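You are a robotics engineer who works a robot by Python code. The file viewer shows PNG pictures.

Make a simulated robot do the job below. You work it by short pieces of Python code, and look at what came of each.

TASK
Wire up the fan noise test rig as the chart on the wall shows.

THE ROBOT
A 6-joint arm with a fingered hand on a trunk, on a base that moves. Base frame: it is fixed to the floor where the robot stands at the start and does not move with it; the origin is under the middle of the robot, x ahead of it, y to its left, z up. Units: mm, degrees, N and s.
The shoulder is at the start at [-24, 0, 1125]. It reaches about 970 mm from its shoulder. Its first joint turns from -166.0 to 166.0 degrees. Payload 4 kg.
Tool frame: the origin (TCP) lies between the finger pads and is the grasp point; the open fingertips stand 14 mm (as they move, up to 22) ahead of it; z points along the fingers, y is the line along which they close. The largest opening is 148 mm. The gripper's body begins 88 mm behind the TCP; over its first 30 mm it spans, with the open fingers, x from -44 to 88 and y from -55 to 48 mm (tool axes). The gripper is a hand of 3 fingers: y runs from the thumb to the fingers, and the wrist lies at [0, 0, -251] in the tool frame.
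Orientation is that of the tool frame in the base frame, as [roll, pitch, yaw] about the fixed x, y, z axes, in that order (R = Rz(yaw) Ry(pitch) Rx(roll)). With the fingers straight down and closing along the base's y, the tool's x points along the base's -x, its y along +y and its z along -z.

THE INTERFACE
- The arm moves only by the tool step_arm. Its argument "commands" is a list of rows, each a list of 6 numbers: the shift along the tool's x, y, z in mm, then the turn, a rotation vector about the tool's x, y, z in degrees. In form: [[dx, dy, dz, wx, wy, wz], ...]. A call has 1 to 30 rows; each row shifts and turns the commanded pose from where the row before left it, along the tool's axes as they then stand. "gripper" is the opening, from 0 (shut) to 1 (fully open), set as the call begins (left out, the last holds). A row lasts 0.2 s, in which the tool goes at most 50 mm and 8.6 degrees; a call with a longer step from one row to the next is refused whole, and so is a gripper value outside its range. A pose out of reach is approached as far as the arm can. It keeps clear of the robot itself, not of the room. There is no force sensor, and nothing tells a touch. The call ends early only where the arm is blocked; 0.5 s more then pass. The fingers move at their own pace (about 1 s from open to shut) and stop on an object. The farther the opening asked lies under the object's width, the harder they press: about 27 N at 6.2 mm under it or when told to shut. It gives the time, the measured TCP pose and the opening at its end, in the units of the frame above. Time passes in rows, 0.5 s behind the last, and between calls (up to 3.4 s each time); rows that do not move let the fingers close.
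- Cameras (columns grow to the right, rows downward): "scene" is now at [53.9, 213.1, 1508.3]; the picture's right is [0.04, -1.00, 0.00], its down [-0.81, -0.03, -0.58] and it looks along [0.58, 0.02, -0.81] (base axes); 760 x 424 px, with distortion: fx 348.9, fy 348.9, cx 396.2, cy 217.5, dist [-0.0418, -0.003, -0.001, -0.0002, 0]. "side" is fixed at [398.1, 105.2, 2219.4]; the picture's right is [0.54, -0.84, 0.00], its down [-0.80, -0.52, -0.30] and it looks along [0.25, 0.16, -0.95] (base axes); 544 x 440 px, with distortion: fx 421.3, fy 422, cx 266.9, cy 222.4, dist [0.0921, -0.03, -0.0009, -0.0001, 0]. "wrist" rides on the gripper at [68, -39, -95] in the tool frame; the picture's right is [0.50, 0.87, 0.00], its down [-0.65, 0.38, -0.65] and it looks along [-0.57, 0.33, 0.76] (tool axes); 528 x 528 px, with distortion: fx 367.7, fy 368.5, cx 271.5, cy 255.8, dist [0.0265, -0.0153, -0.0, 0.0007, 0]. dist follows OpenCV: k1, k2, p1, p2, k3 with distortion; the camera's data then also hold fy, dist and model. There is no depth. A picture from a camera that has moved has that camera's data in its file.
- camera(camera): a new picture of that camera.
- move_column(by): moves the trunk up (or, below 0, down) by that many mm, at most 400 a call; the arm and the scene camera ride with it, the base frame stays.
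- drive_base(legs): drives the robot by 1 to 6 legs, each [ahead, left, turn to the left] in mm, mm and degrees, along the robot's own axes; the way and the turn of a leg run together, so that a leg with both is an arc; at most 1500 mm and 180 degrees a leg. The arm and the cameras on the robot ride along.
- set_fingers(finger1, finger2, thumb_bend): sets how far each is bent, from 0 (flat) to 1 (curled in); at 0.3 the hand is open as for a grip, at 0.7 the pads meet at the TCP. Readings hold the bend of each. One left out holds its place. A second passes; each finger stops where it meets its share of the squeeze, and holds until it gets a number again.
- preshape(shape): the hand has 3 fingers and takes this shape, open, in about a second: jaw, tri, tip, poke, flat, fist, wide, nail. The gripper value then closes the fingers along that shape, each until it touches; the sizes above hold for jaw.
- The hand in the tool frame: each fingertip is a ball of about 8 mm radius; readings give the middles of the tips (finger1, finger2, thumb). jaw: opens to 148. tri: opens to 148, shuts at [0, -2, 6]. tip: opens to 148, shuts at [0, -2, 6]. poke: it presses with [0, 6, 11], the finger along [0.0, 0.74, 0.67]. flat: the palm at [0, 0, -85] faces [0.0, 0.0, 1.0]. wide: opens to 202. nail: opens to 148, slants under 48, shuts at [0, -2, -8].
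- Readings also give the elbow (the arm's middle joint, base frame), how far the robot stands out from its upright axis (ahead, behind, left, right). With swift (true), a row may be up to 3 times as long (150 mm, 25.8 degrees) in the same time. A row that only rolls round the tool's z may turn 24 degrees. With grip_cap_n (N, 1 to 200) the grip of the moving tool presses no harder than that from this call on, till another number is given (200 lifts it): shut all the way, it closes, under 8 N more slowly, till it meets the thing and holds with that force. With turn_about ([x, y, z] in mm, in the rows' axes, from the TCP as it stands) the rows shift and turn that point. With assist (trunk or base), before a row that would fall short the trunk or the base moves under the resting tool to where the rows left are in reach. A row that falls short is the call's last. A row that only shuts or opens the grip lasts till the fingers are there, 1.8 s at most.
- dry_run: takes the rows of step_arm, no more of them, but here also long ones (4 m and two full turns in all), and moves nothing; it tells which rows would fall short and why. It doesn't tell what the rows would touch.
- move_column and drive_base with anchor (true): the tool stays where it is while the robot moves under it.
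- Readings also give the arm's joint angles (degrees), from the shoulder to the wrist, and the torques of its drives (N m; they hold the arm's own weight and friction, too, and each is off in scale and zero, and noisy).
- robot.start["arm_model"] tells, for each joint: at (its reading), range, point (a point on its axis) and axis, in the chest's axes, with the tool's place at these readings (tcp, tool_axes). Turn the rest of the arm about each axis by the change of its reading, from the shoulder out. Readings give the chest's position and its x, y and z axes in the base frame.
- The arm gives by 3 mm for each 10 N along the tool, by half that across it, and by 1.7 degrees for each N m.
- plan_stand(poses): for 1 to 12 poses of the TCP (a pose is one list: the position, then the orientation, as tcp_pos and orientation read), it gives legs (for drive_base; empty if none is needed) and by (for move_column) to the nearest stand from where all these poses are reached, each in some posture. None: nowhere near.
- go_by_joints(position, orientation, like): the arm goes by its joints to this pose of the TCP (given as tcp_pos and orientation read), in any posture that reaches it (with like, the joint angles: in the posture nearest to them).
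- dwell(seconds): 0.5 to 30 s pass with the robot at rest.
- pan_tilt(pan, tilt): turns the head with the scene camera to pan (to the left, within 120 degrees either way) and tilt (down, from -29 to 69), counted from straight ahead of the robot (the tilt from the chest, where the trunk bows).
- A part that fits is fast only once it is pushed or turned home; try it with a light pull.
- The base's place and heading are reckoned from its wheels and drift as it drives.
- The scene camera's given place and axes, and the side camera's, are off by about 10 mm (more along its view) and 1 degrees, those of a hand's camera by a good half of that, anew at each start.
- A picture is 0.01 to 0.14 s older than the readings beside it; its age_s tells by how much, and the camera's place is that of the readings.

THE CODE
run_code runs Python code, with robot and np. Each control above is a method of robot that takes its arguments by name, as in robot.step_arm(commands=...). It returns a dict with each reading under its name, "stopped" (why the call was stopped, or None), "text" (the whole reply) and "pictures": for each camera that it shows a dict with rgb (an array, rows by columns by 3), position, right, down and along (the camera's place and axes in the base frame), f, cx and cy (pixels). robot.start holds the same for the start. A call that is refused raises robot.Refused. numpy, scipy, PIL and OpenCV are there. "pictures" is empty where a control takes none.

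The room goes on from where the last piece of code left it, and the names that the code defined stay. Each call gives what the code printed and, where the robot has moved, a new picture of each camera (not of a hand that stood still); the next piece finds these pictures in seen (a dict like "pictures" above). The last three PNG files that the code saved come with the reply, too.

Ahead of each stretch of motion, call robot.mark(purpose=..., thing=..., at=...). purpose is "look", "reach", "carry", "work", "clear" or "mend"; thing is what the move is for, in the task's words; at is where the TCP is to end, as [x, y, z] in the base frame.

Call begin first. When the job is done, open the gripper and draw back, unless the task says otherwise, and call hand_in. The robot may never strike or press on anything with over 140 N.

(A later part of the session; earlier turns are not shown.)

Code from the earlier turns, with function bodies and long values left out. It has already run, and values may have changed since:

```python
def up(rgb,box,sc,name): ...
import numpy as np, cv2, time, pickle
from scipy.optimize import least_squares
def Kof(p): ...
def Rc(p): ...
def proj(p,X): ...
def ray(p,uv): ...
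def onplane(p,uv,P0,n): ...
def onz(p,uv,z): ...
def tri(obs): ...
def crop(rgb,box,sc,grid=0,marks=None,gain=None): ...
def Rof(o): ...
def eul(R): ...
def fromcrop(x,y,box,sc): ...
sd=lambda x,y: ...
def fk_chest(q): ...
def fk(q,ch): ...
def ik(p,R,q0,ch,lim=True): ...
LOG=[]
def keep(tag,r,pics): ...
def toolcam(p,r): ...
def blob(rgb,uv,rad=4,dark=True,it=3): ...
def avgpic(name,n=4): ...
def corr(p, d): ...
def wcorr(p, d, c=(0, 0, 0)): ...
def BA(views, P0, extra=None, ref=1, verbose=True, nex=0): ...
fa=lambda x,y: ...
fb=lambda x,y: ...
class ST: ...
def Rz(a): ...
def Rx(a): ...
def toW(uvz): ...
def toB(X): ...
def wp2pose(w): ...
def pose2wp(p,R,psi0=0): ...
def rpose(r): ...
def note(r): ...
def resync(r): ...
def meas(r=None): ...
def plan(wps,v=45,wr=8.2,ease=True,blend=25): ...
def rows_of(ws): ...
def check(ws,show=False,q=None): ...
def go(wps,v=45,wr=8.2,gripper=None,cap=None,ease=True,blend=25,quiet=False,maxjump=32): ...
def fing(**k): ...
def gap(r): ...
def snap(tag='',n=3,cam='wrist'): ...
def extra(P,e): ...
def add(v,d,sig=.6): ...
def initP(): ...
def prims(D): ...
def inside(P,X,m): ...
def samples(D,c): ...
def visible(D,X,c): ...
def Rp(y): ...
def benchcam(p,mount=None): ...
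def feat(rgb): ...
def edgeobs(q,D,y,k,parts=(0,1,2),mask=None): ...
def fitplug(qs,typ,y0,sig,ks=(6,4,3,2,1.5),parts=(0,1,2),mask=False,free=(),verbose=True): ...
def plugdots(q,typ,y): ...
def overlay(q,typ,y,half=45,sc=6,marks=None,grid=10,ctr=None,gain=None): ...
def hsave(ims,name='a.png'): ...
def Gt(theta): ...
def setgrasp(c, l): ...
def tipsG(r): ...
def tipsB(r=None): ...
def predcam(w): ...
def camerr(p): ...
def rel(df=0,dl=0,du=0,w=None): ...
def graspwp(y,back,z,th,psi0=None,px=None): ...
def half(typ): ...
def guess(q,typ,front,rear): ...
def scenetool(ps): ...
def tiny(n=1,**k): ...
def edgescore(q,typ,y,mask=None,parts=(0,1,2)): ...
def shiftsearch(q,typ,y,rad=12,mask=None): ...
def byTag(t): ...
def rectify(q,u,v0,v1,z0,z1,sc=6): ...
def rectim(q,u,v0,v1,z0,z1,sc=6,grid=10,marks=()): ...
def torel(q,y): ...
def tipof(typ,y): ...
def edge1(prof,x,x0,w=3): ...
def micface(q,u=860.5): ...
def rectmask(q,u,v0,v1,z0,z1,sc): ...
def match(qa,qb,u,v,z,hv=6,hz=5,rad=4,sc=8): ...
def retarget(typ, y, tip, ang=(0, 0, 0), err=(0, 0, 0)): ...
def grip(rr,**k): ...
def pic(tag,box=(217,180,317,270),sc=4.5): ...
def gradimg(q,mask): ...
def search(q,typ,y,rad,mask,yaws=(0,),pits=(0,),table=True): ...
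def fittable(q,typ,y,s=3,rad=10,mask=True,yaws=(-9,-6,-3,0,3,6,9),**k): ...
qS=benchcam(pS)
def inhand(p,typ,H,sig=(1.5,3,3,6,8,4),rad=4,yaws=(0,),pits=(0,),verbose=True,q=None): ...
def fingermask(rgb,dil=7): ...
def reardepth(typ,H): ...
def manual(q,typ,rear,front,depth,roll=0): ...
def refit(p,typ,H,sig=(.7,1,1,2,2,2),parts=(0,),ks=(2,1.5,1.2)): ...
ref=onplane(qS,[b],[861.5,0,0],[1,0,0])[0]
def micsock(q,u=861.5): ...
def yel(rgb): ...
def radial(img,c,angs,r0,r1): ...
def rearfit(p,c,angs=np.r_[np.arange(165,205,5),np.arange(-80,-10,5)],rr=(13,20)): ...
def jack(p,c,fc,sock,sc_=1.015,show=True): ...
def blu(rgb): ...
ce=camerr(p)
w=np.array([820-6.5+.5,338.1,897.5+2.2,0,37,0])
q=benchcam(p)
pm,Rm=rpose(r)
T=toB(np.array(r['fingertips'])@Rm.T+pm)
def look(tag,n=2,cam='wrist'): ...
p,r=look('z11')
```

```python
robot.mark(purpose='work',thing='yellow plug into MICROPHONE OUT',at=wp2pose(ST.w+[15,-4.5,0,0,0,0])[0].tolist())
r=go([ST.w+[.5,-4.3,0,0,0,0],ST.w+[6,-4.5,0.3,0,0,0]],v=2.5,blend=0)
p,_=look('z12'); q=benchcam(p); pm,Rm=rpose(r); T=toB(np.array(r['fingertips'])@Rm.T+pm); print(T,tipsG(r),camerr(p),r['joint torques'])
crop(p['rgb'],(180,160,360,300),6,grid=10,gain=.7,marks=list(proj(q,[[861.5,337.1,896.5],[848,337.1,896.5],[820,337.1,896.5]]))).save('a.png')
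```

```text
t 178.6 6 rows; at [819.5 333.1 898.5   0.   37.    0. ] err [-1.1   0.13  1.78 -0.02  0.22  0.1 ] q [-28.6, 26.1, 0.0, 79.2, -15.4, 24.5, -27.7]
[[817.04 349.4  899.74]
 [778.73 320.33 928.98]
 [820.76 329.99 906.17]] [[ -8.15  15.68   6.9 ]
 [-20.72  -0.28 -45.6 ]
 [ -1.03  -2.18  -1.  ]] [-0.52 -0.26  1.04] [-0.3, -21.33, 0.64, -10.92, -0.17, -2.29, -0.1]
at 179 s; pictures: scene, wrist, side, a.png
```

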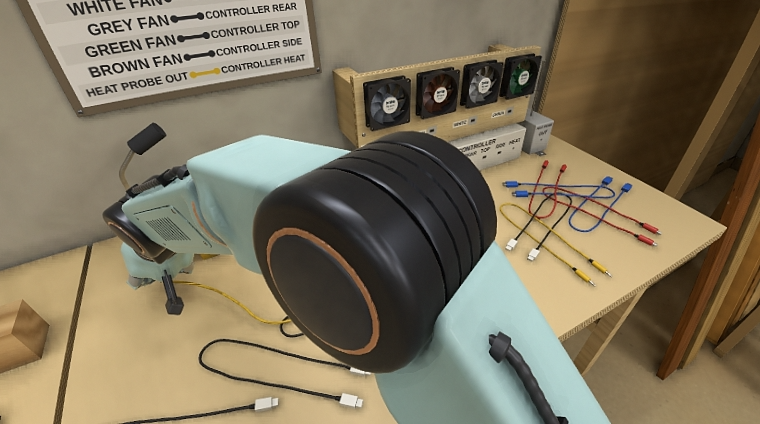

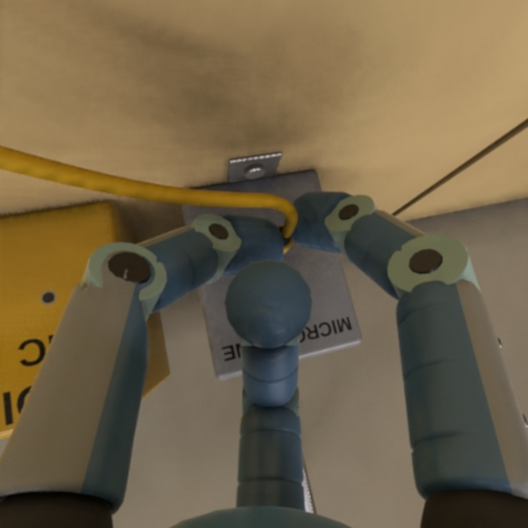

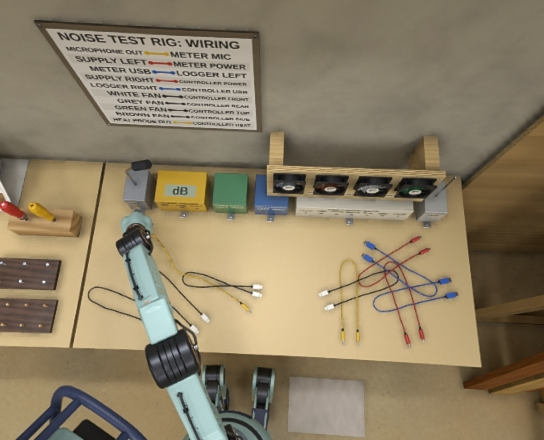

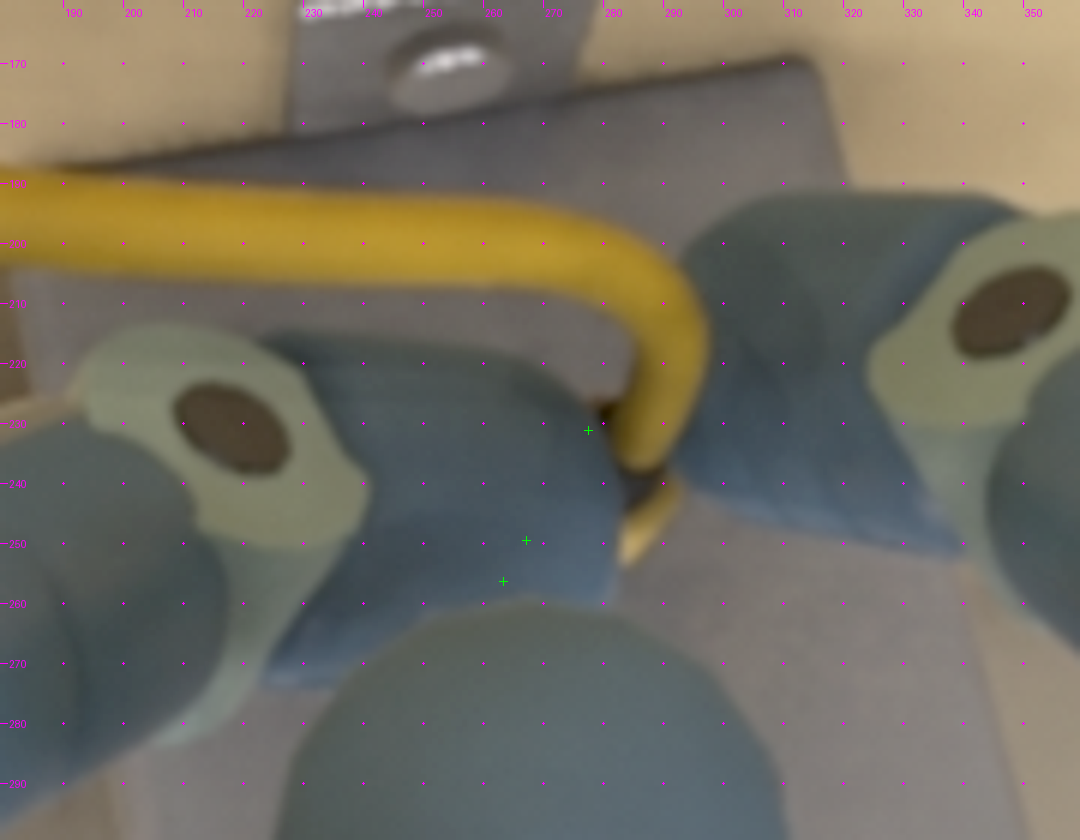

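```python
r=go([ST.w+[5,-1,0,0,0,0]],v=2.5,blend=0)
p,_=look('z13'); q=benchcam(p); pm,Rm=rpose(r); T=toB(np.array(r['fingertips'])@Rm.T+pm); print(T,tipsG(r),camerr(p),r['joint torques'])
crop(p['rgb'],(180,160,360,300),6,grid=10,gain=.7,marks=list(proj(q,[[861.5,337.1,896.5],[848,337.1,896.5],[820,337.1,896.5]]))).save('a.png')
```

```text
t 179.7 4 rows; at [824.5 332.1 898.5   0.   37.    0. ] err [-3.6  -0.73  2.19 -0.01  0.12 -0.05] q [-28.3, 26.6, 0.0, 78.2, -14.6, 24.9, -28.8]
[[817.2  348.43 899.68]
 [781.28 318.53 929.49]
 [823.27 328.15 906.58]] [[-10.28  16.79   6.1 ]
 [-20.72  -0.28 -45.6 ]
 [ -1.03  -2.18  -1.  ]] [-1.64  0.41  1.94] [0.52, -21.55, 0.81, -11.74, -0.27, -2.73, -0.07]
at 180 s; pictures: scene, wrist, side, a.png
```

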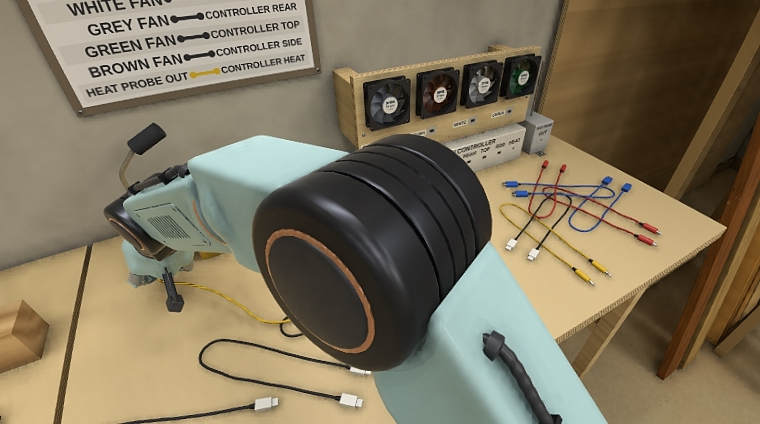

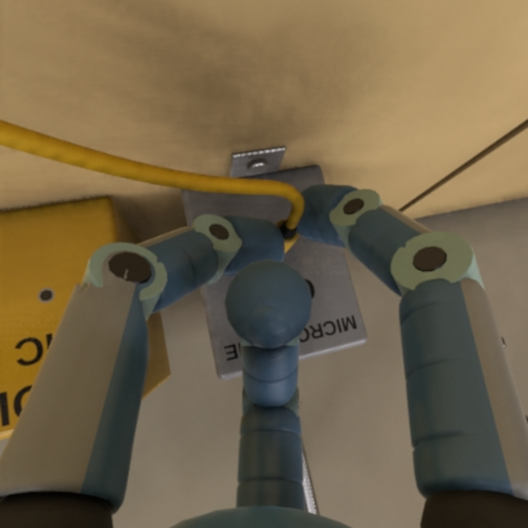

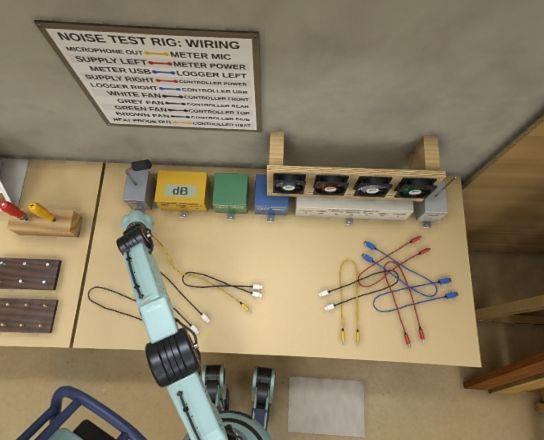

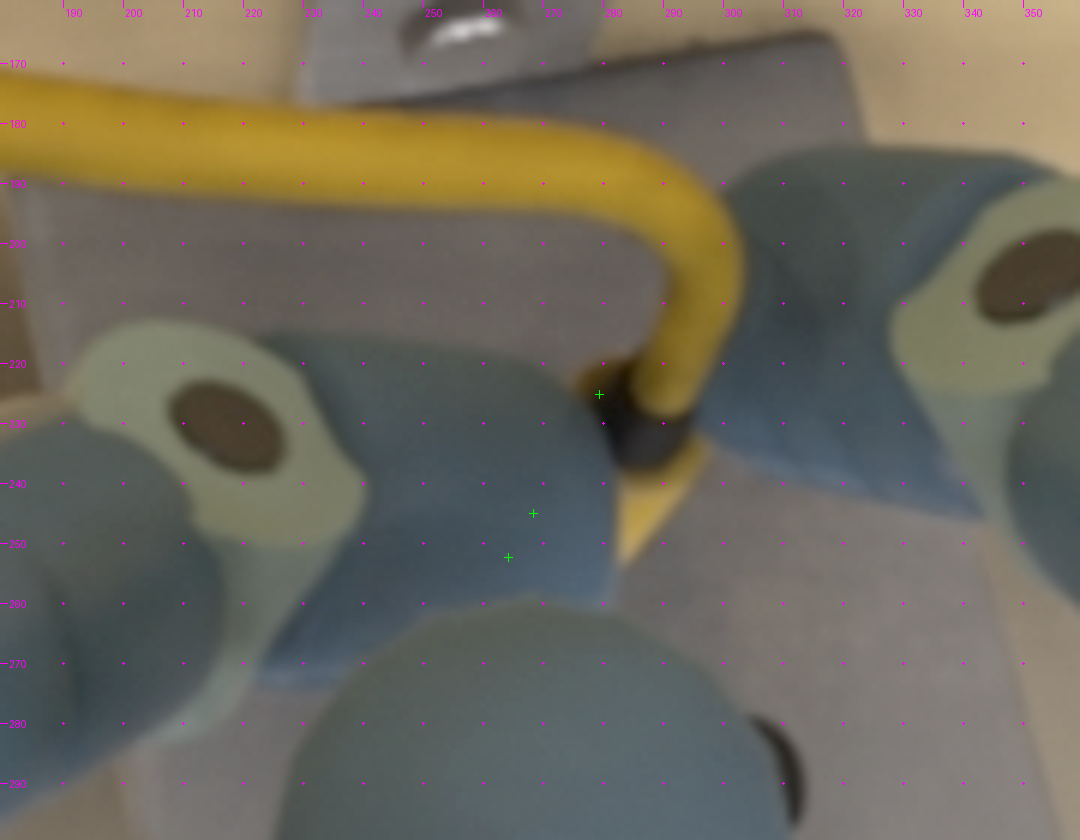

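```python
p8=byTag('z8')['pics']['wrist'];p9=byTag('z9')['pics']['wrist'];q8=benchcam(p8);q9=benchcam(p9)
Y=yel(p9['rgb'])
x9=rearfit(p9,(261.5,233),np.r_[np.arange(190,225,5),np.arange(-40,20,5)],(9,17)); print(x9)
E=radial(Y,np.array([257,252.]),np.arange(115,190,6),7,15); s=least_squares(lambda z:np.hypot(E[:,0]-z[0],E[:,1]-z[1])-11.2,[257,252.]); print(s.x)
print(tri([(q8,(268.15,207.55)),(q9,x9[:2])]), tri([(q8,(284.47,234.41)),(q9,s.x)]))
# box features
ims=[crop(p8['rgb'],(190,120,410,390),3.2,grid=20,gain=.7),crop(p9['rgb'],(160,130,380,400),3.2,grid=20,gain=.7,marks=np.r_[E[:,:2],[s.x],[x9[:2]]])]; hsave(ims)
ims=[rectim(qq,861.5,295,380,850,955,5.5,grid=10) for qq in (qS,q8,q9)]; hsave(ims,'b.png')
print(q8['position'],q9['position'])
```

```text
[261.4  231.3   12.62]
[257.76 251.59]
(array([823.45, 337.74, 895.19]), [array([ 0.2, -1.4]), array([-0. ,  1.1])]) (array([847.39, 338.6 , 897.49]), [array([ 0.1, -0.8]), array([0. , 0.7])])
[721.75 358.28 931.05] [691.67 313.42 929.4 ]
at 180 s; pictures: a.png, b.png
```

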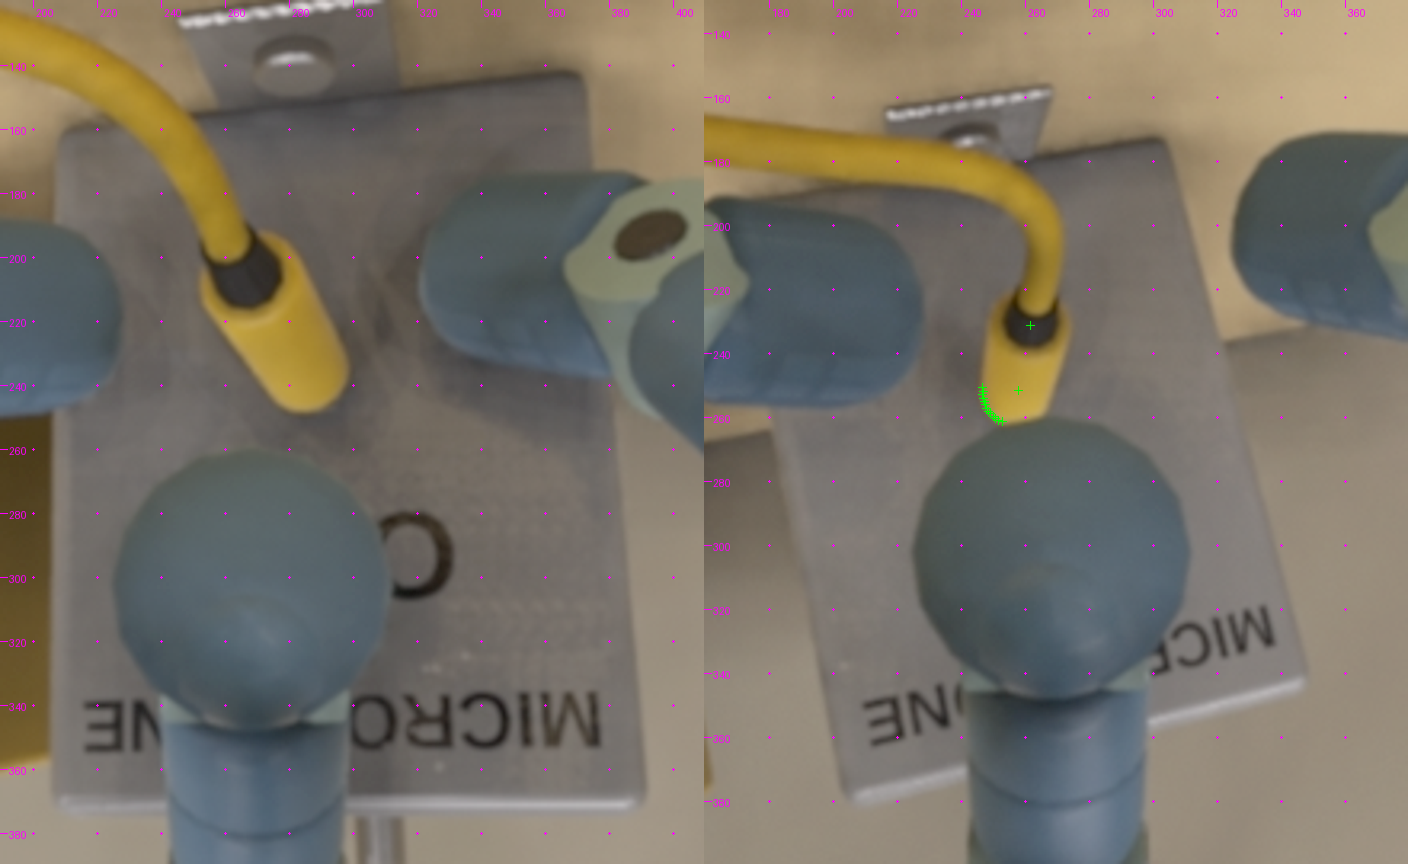

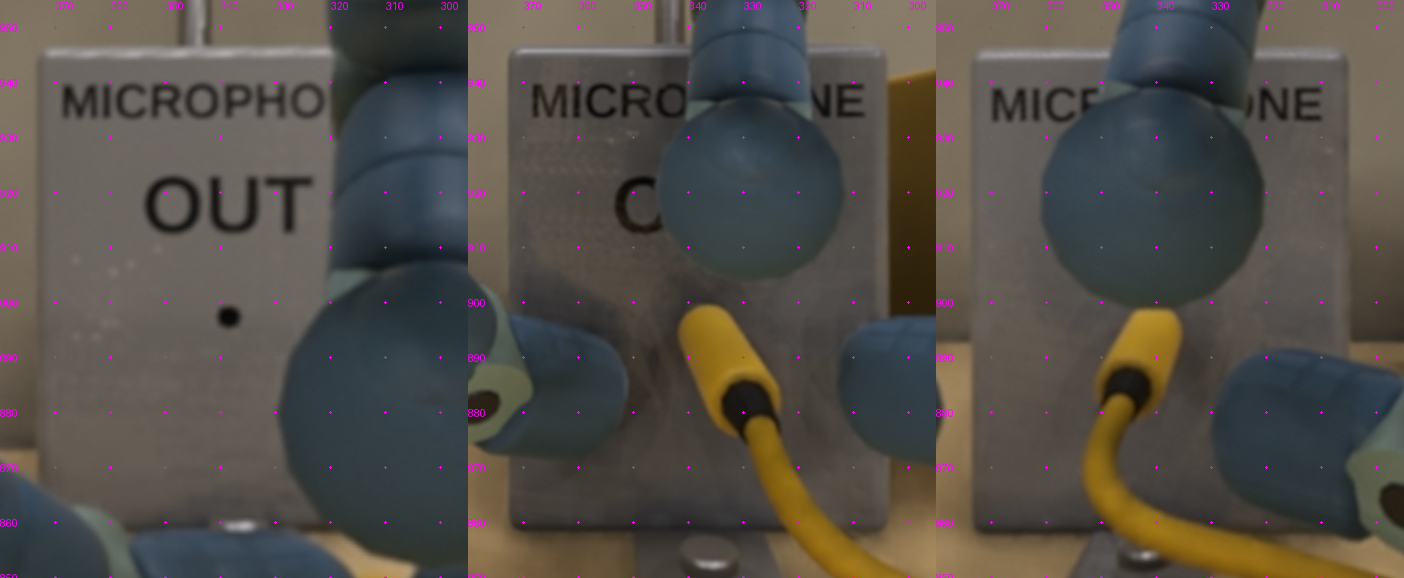

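```python
r=go([ST.w+[0,0,-1.3,0,0,0]],v=2.5,blend=0,cap=30)
r=fing(finger1=0.80)
p,_=look('z14'); q=benchcam(p); pm,Rm=rpose(r); T=toB(np.array(r['fingertips'])@Rm.T+pm); print(T,camerr(p),r['joint torques'])
crop(p['rgb'],(180,160,360,300),6,grid=10,gain=.7,marks=list(proj(q,[[861.5,337.3,897],[848,337.3,897],[820,337.3,897]]))).save('a.png')
```

```text
t 180.8 2 rows; at [824.5 332.1 897.2   0.   37.    0. ] err [-0.16 -0.64  2.78 -0.08  0.35  0.13] q [-28.3, 26.8, 0.0, 78.1, -14.7, 24.6, -28.6]
bend [0.68, 1.0, 0.73] tips [ -7.01  10.86   5.1  -20.72  -0.28 -45.6   -1.26  -1.58  -3.5 ] gap 0.2 
[[822.57 345.95 900.34]
 [783.67 321.91 928.48]
 [824.   331.6  907.67]] [-0.41  1.31  2.74] [2.72, -19.81, 0.71, -7.5, -0.53, -0.84, -0.1]
at 182 s; pictures: scene, wrist, side, a.png
```

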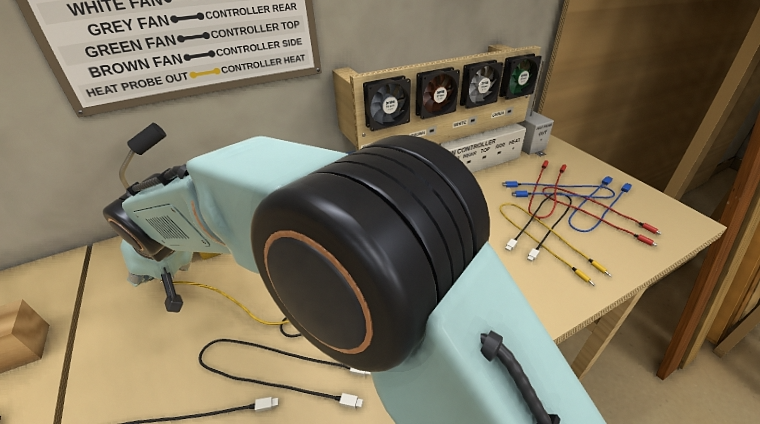

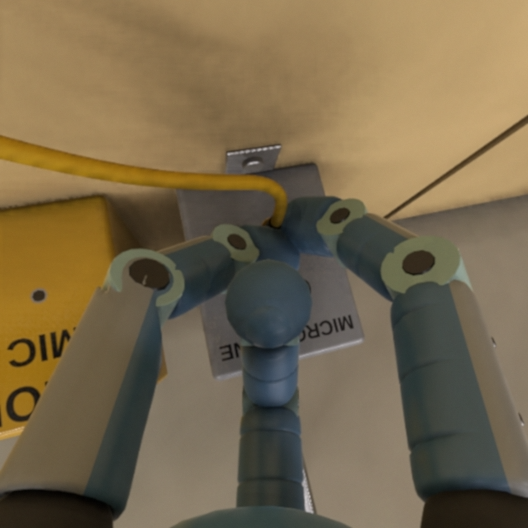

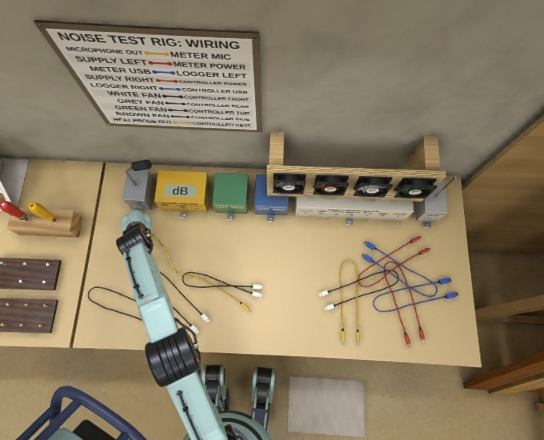

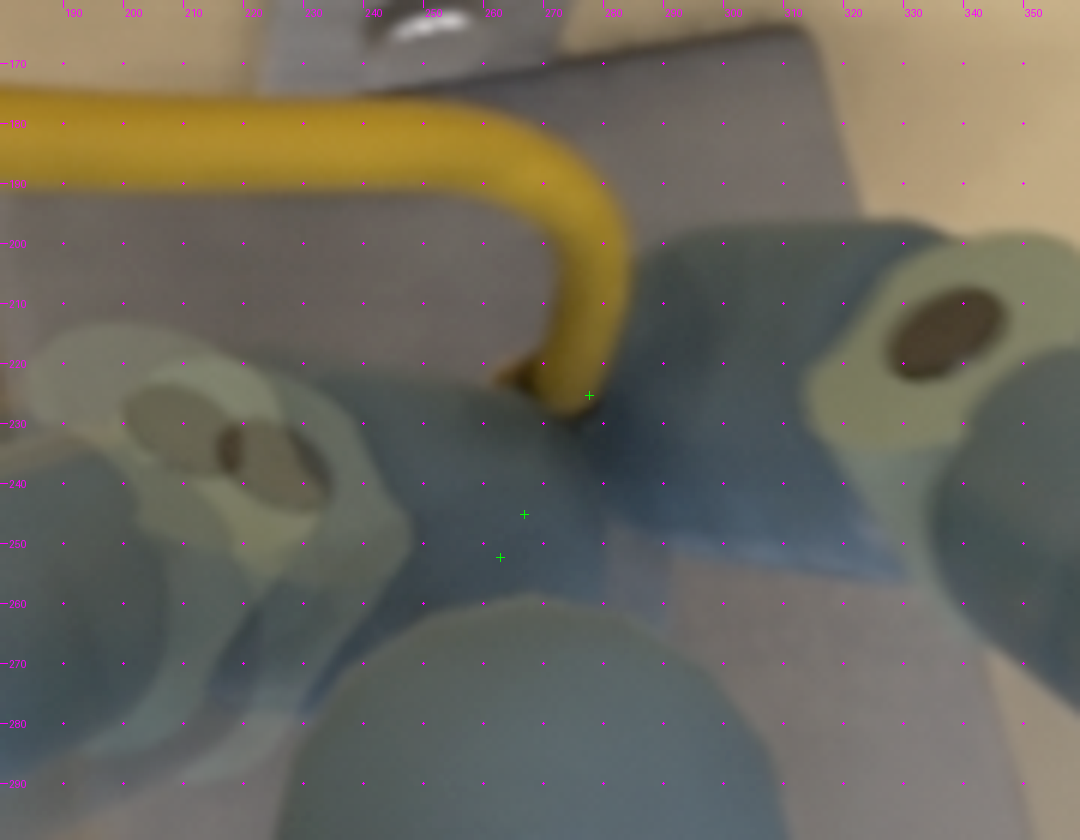

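```python
p,_=look('z15',3); q=benchcam(p)
crop(p['rgb'],(180,160,360,300),6,grid=10,gain=.6,marks=list(proj(q,[[861.5,337.3,897],[848,337.3,897],[820,337.3,897]]))).save('a.png')
pd=avgpic('side',6); ps=avgpic('scene',4)
hsave([crop(pd['rgb'],(110,180,180,250),9),crop(ps['rgb'],(100,220,230,320),6)],'b.png')
```

```text
at 182 s; pictures: a.png, b.png
```

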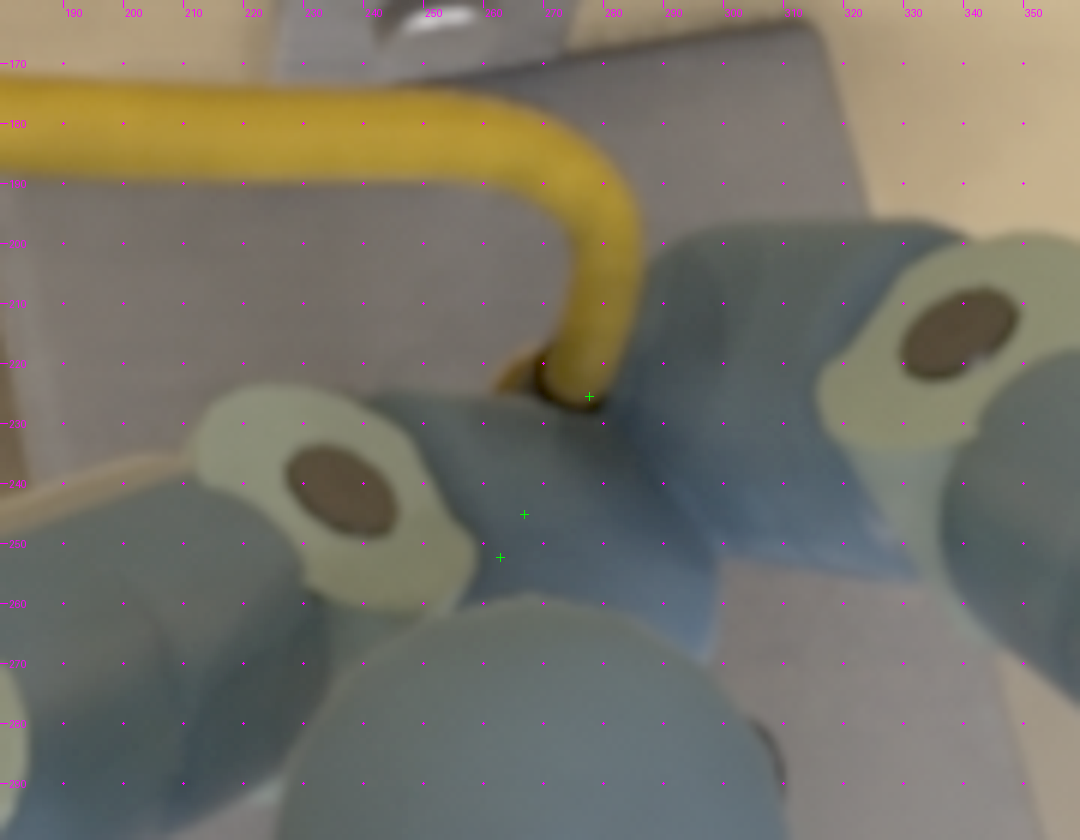

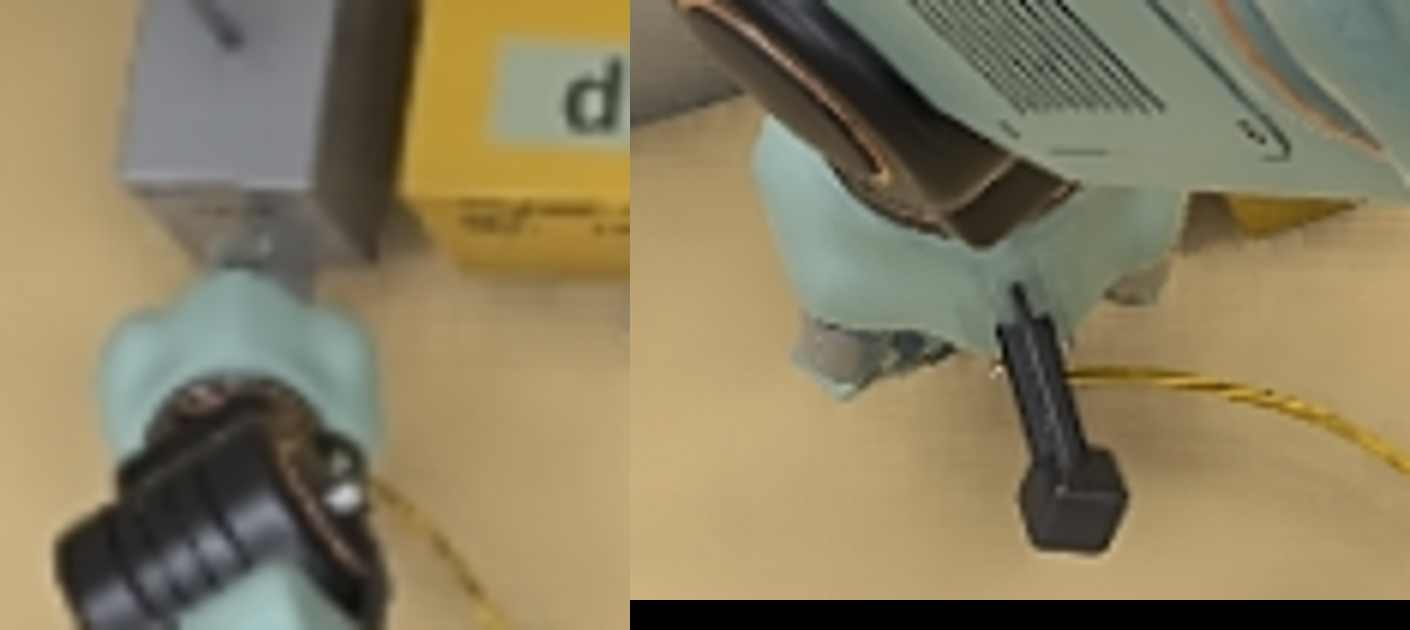

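```python
r=fing(finger1=0.61,thumb_bend=0.585)
p,_=look('z16',1); q=benchcam(p)
crop(p['rgb'],(180,160,360,300),6,grid=10,gain=.6,marks=list(proj(q,[[861.5,337.3,897],[848,337.3,897],[820,337.3,897]]))).save('a.png'); print(r['joint torques'])
```

```text
bend [0.61, 1.0, 0.6] tips [-12.01  21.6    5.7  -20.72  -0.28 -45.6  -12.58 -20.79   1.  ] gap 26.7 
[-1.84, -21.56, 0.65, -7.7, 0.08, -0.77, -0.02]
at 184 s; pictures: scene, wrist, side, a.png
```

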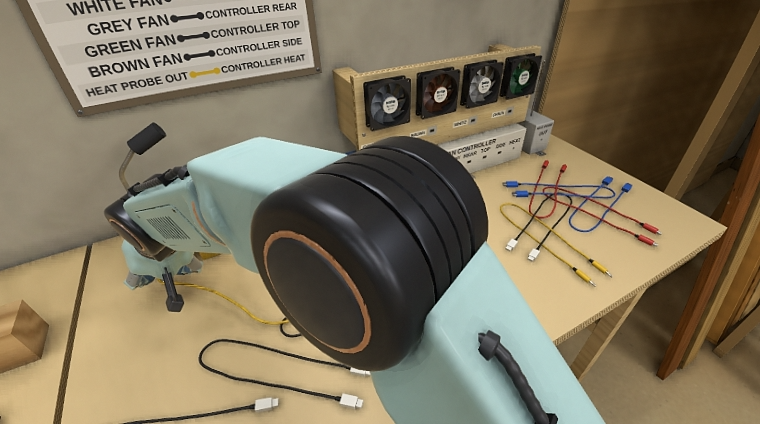

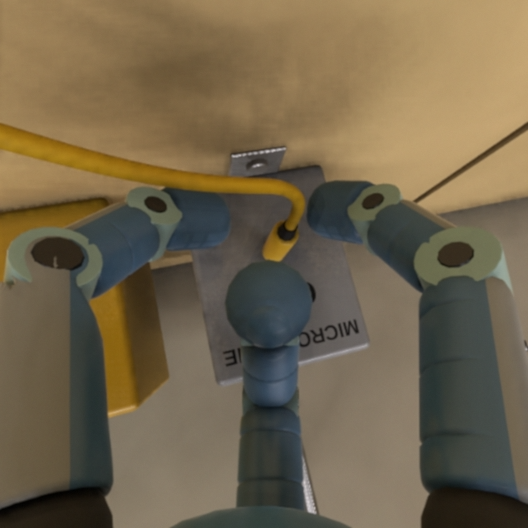

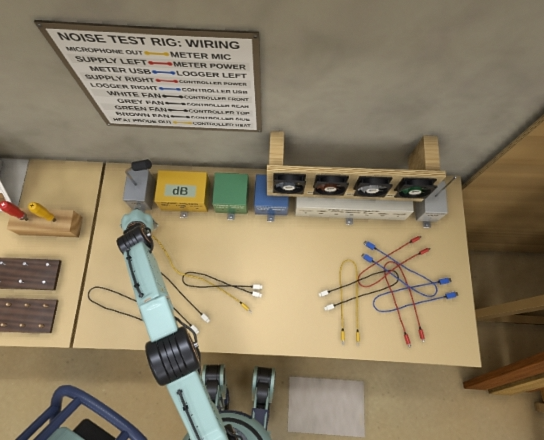

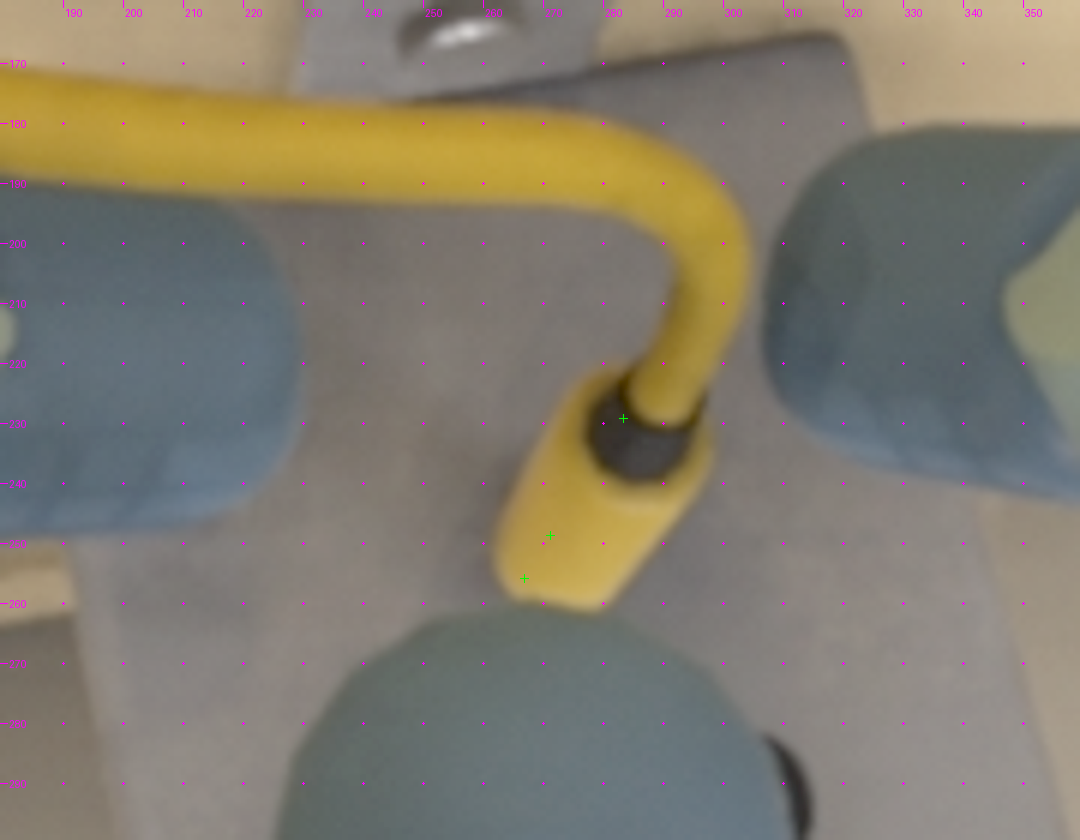

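```python
p,_=look('z17',4); q=benchcam(p)
a,ca=match(qS,q,861.5,364,936.5,6,5); b_,cb=match(q8,q,861.5,312.5,936.5,4.5,5); c_,cc=match(q8,q,861.5,368,861,7,5,rad=3)
o1=a-[364,936.5]; o2=b_-[312.5,936.5]+[-.38,.06]; o3=c_-[368,861]+[-.38,.06]; print(o1,ca,o2,cb,o3,cc)
sk=np.r_[861.5,ref[1:]+(o1+o2+2*o3)/4]; print(sk,q['position'])
x=rearfit(p,(285,233),np.r_[np.arange(225,270,5),np.arange(-15,35,5)],(9,17)); print(x)
Y=yel(p['rgb']); E=radial(Y,np.array([273.5,251.]),np.arange(130,205,6),7,16); s=least_squares(lambda z:np.hypot(E[:,0]-z[0],E[:,1]-z[1])-x[2]*.86,[273,251.]); print(s.x)
us=np.arange(0,-50,-4); print(np.c_[us,proj(q,sk+np.c_[us,0*us,0*us]),367.7*4.85/((sk+np.c_[us,0*us,0*us]-q['position'])@q['along'])])
crop(p['rgb'],(240,200,320,280),10,grid=10,gain=.6,marks=np.r_[proj(q,sk+np.c_[us,0*us,0*us]),E[:,:2]]).save('a.png')
```

```text
[ 1.12 -0.88] 0.9788145 [ 1.37 -0.94] 0.87103426 [ 0.37 -0.44] 0.9697961
[861.5  339.29 896.76] [702.63 308.19 927.2 ]
[285.32 232.63  13.25]
[273.72 250.69]
[[  0.   271.02 254.52  10.83]
 [ -4.   272.35 252.5   11.09]
 [ -8.   273.75 250.38  11.36]
 [-12.   275.21 248.15  11.64]
 [-16.   276.75 245.81  11.95]
 [-20.   278.37 243.34  12.26]
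 [-24.   280.08 240.74  12.6 ]
 [-28.   281.89 237.99  12.95]
 [-32.   283.8  235.08  13.32]
 [-36.   285.83 232.    13.72]
 [-40.   287.98 228.73  14.14]
 [-44.   290.26 225.25  14.59]
 [-48.   292.7  221.54  15.06]]
at 184 s; pictures: a.png
```

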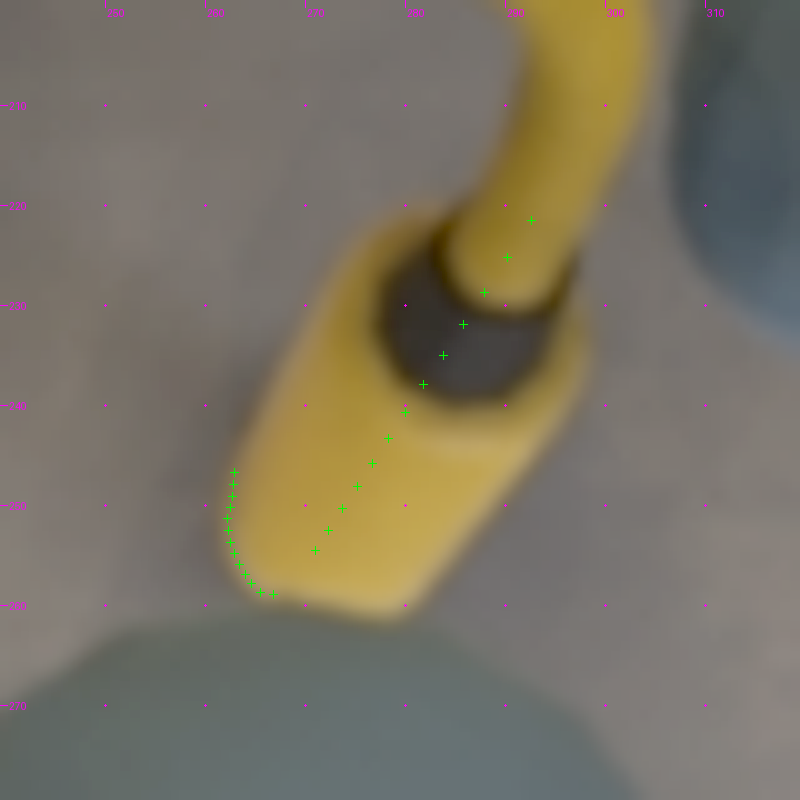

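```python
def movedcam(q,w,w0=None):
    # camera q (seen at waypoint w0) carried along to waypoint w
    w0=ST.w if w0 is None else w0
    a,b=predcam(w0),predcam(w); Ra,Rb=Rc(a),Rc(b); dR=Rb@Ra.T; o=dict(q); o.pop('lab',None)
    o['position']=q['position']+(b['position']-a['position'])
    for k in('right','down','along'): o[k]=dR@q[k]
    return o
def aimpx(q,w,X,px):
    w=np.array(w,float)
    f=lambda d: proj(movedcam(q,rel(0,d[0],d[1],w)),X)[0]-px
    d=least_squares(f,[0,0.]).x; return rel(0,d[0],d[1],w)
w=ST.w+[-4.5,0,0,0,0,0]; w=aimpx(q,w,sk+[-40.5,0,0],(268.7,231.7)); print(w)
robot.mark(purpose='work',thing='yellow plug into MICROPHONE OUT',at=wp2pose(w+[14,0,0,0,0,0])[0].tolist())
r=go([w],v=4,cap=30)
r=fing(finger1=0.685,thumb_bend=0.662)
p,_=look('z18',1); q=benchcam(p)
crop(p['rgb'],(180,160,360,300),6,grid=10,gain=.6,marks=list(proj(q,sk+np.array([[0,0,0],[-7.5,0,0],[-35.2,0,0]])))).save('a.png'); print(r['joint torques'])
```

```text
[820.   338.09 898.45   0.    37.     0.  ]
t 185.0 4 rows; at [820.   338.09 898.45   0.    37.     0.  ] err [ 0.18  0.84  2.03 -0.02  0.3   0.05] q [-29.1, 26.8, 0.0, 78.2, -16.3, 24.8, -26.7]
bend [0.68, 1.0, 0.66] tips [ -5.26  10.08   6.7  -20.72  -0.28 -45.6   -3.77  -8.33  -3.4 ] gap 5.1 
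[-1.81, -21.1, 0.8, -8.27, 0.08, -0.96, -0.01]
at 186 s; pictures: scene, wrist, side, a.png
```

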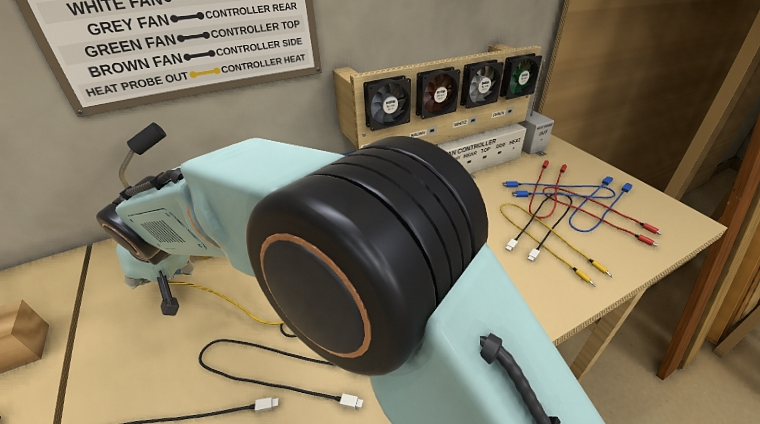

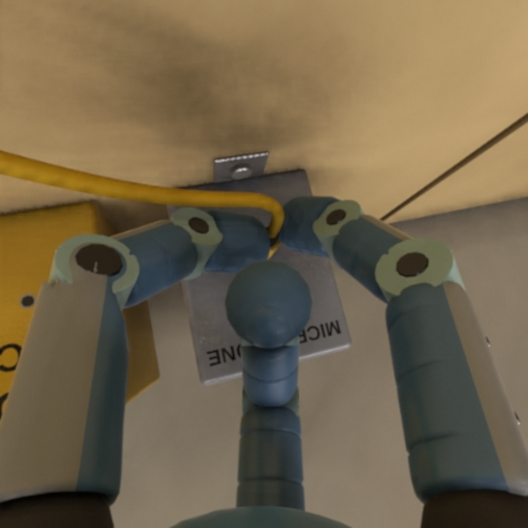

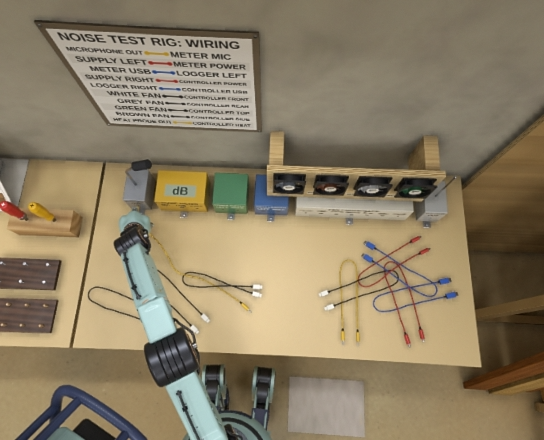

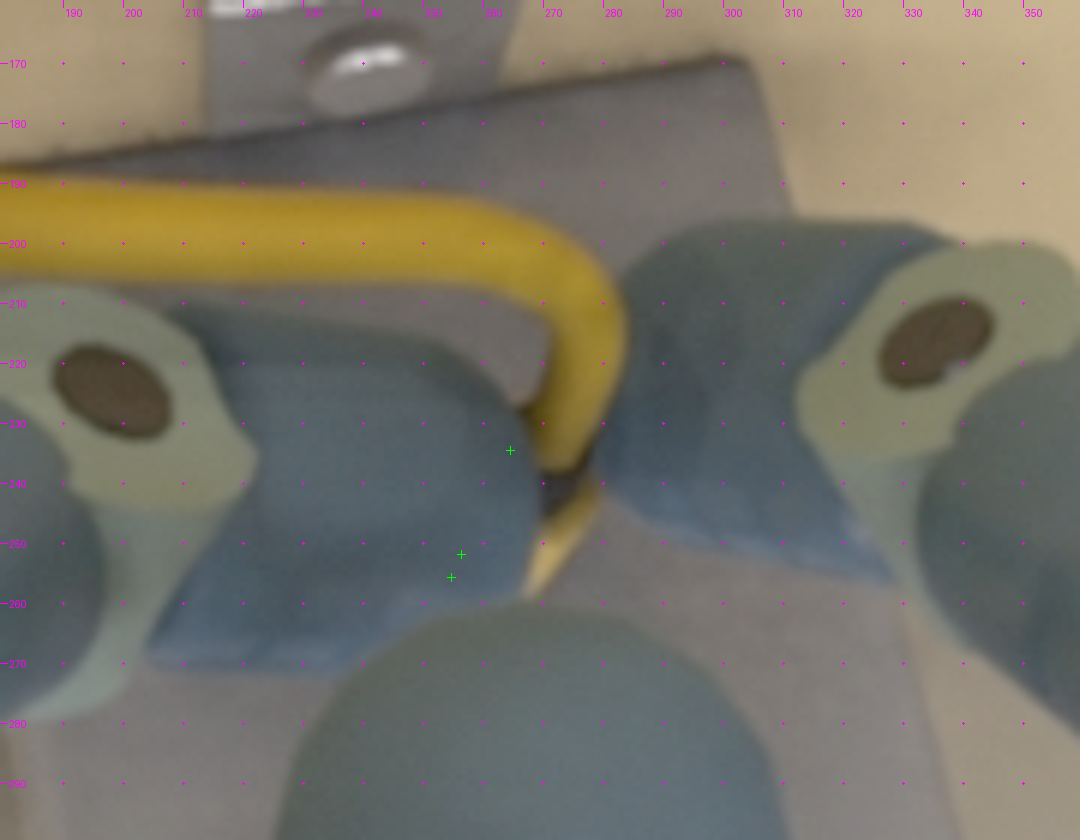

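```python
r=go([ST.w+[10,-1.2,-.3,0,0,0]],v=3,blend=0)
p,_=look('z19',1); q=benchcam(p); pm,Rm=rpose(r); T=toB(np.array(r['fingertips'])@Rm.T+pm); print(T,tipsG(r),camerr(p),r['joint torques'])
crop(p['rgb'],(180,160,360,300),6,grid=10,gain=.6,marks=list(proj(q,sk+np.array([[0,0,0],[-28,0,0],[-35.2,0,0]])))).save('a.png')
```

```text
t 187.7 5 rows; at [830.   336.89 898.15   0.    37.     0.  ] err [ 0.04  1.4   3.23 -0.02  0.3   0.05] q [-28.5, 28.0, 0.0, 75.7, -14.6, 25.8, -28.7]
[[835.2  347.56 907.84]
 [790.32 325.41 930.03]
 [829.59 328.11 903.41]] [[  1.38   9.59   3.5 ]
 [-20.72  -0.28 -45.6 ]
 [ -5.49  -9.3   -1.5 ]] [1.88 0.61 2.19] [-1.48, -21.56, 0.86, -7.51, 0.03, -0.87, -0.01]
at 188 s; pictures: scene, wrist, side, a.png
```

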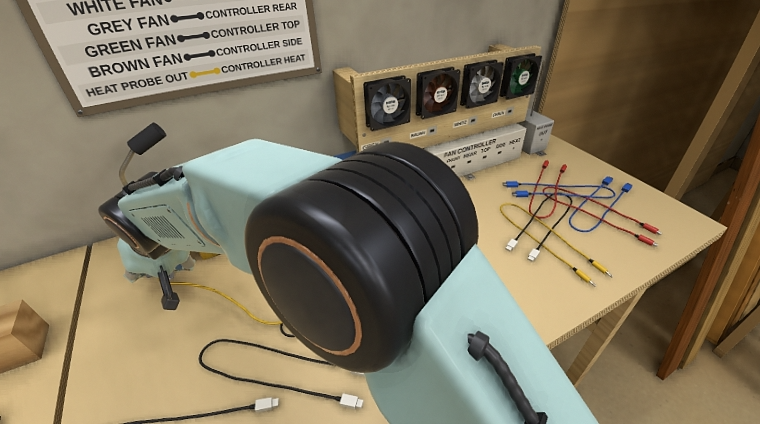

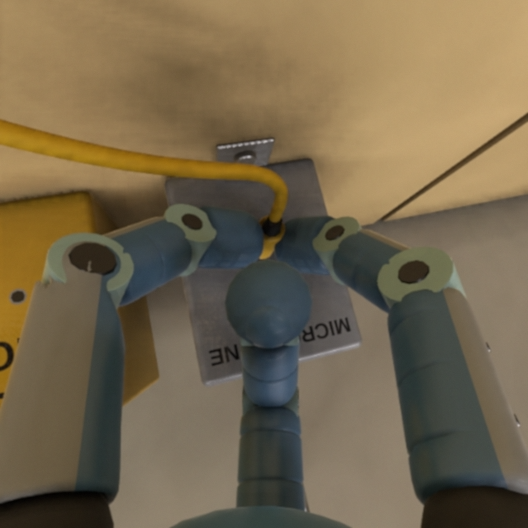

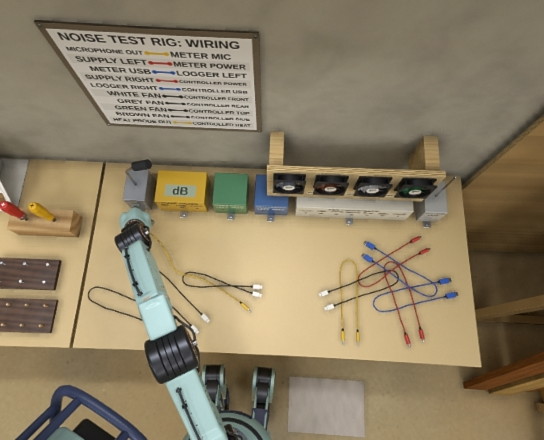

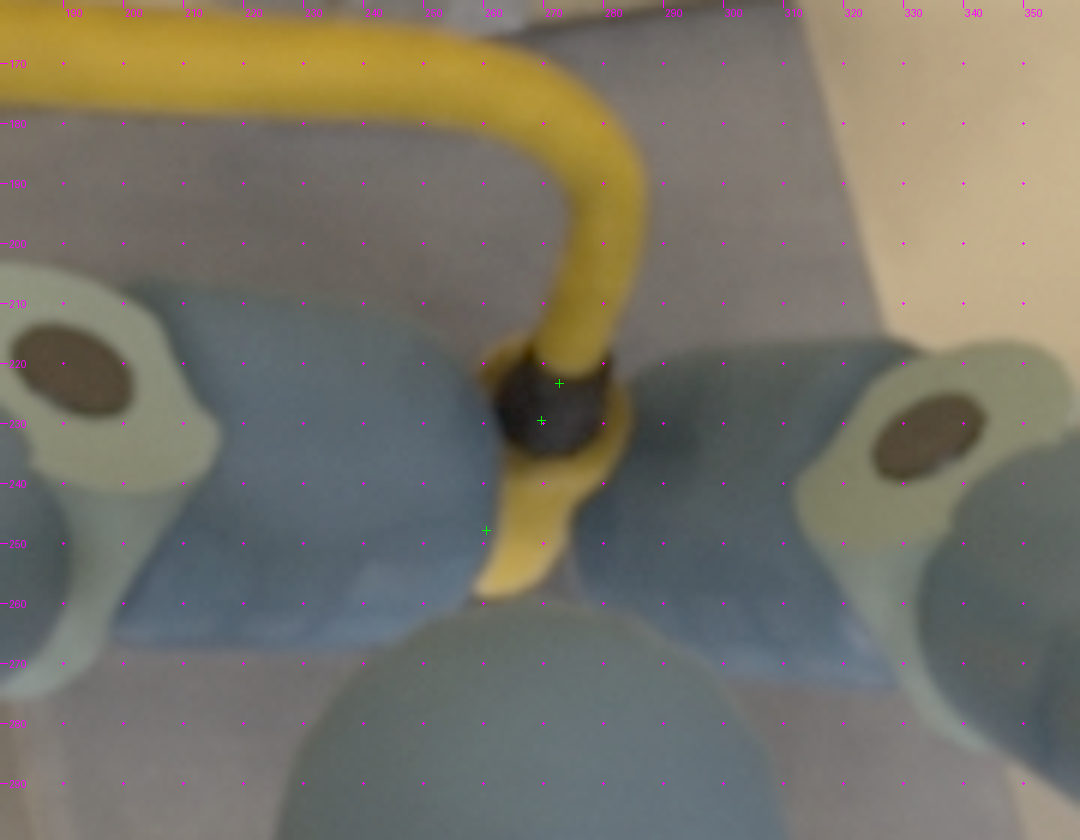

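```python
def micsock(q):
    a,ca=match(qS,q,861.5,364,936.5,6,5); b_,cb=match(q8,q,861.5,312.5,936.5,4.5,5); c_,cc=match(q8,q,861.5,368,861,7,5,rad=3)
    o1=a-[364,936.5]; o2=b_-[312.5,936.5]+[-.38,.06]; o3=c_-[368,861]+[-.38,.06]; print(o1,round(ca,2),o2,round(cb,2),o3,round(cc,2))
    return np.r_[861.5,ref[1:]+(o1+o2+2*o3)/4]
p,_=look('z20',4); q=benchcam(p); sk=micsock(q); print(sk,q['position'])
x=rearfit(p,(271,229),np.r_[np.arange(215,255,5),np.arange(-20,20,5)],(9,17)); print(x)
us=np.arange(0,-50,-4); print(np.c_[us,proj(q,sk+np.c_[us,0*us,0*us]),367.7*4.72/((sk+np.c_[us,0*us,0*us]-q['position'])@q['along'])])
crop(p['rgb'],(230,195,310,275),10,grid=10,gain=.6,marks=np.r_[proj(q,sk+np.c_[us,0*us,0*us]),[x[:2]]]).save('a.png')
```

```text
[0.38 0.12] 0.97 [0.62 0.06] 0.97 [-0.01  0.56] 0.97
[861.5  338.72 897.76] [707.28 312.88 929.79]
[270.29 228.63  14.39]
[[  0.   259.89 250.35  10.88]
 [ -4.   260.98 248.17  11.15]
 [ -8.   262.13 245.88  11.43]
 [-12.   263.34 243.47  11.73]
 [-16.   264.62 240.93  12.05]
 [-20.   265.97 238.25  12.38]
 [-24.   267.39 235.41  12.73]
 [-28.   268.9  232.41  13.1 ]
 [-32.   270.49 229.23  13.49]
 [-36.   272.19 225.86  13.91]
 [-40.   273.99 222.26  14.35]
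 [-44.   275.92 218.43  14.83]
 [-48.   277.97 214.34  15.33]]
at 188 s; pictures: a.png
```

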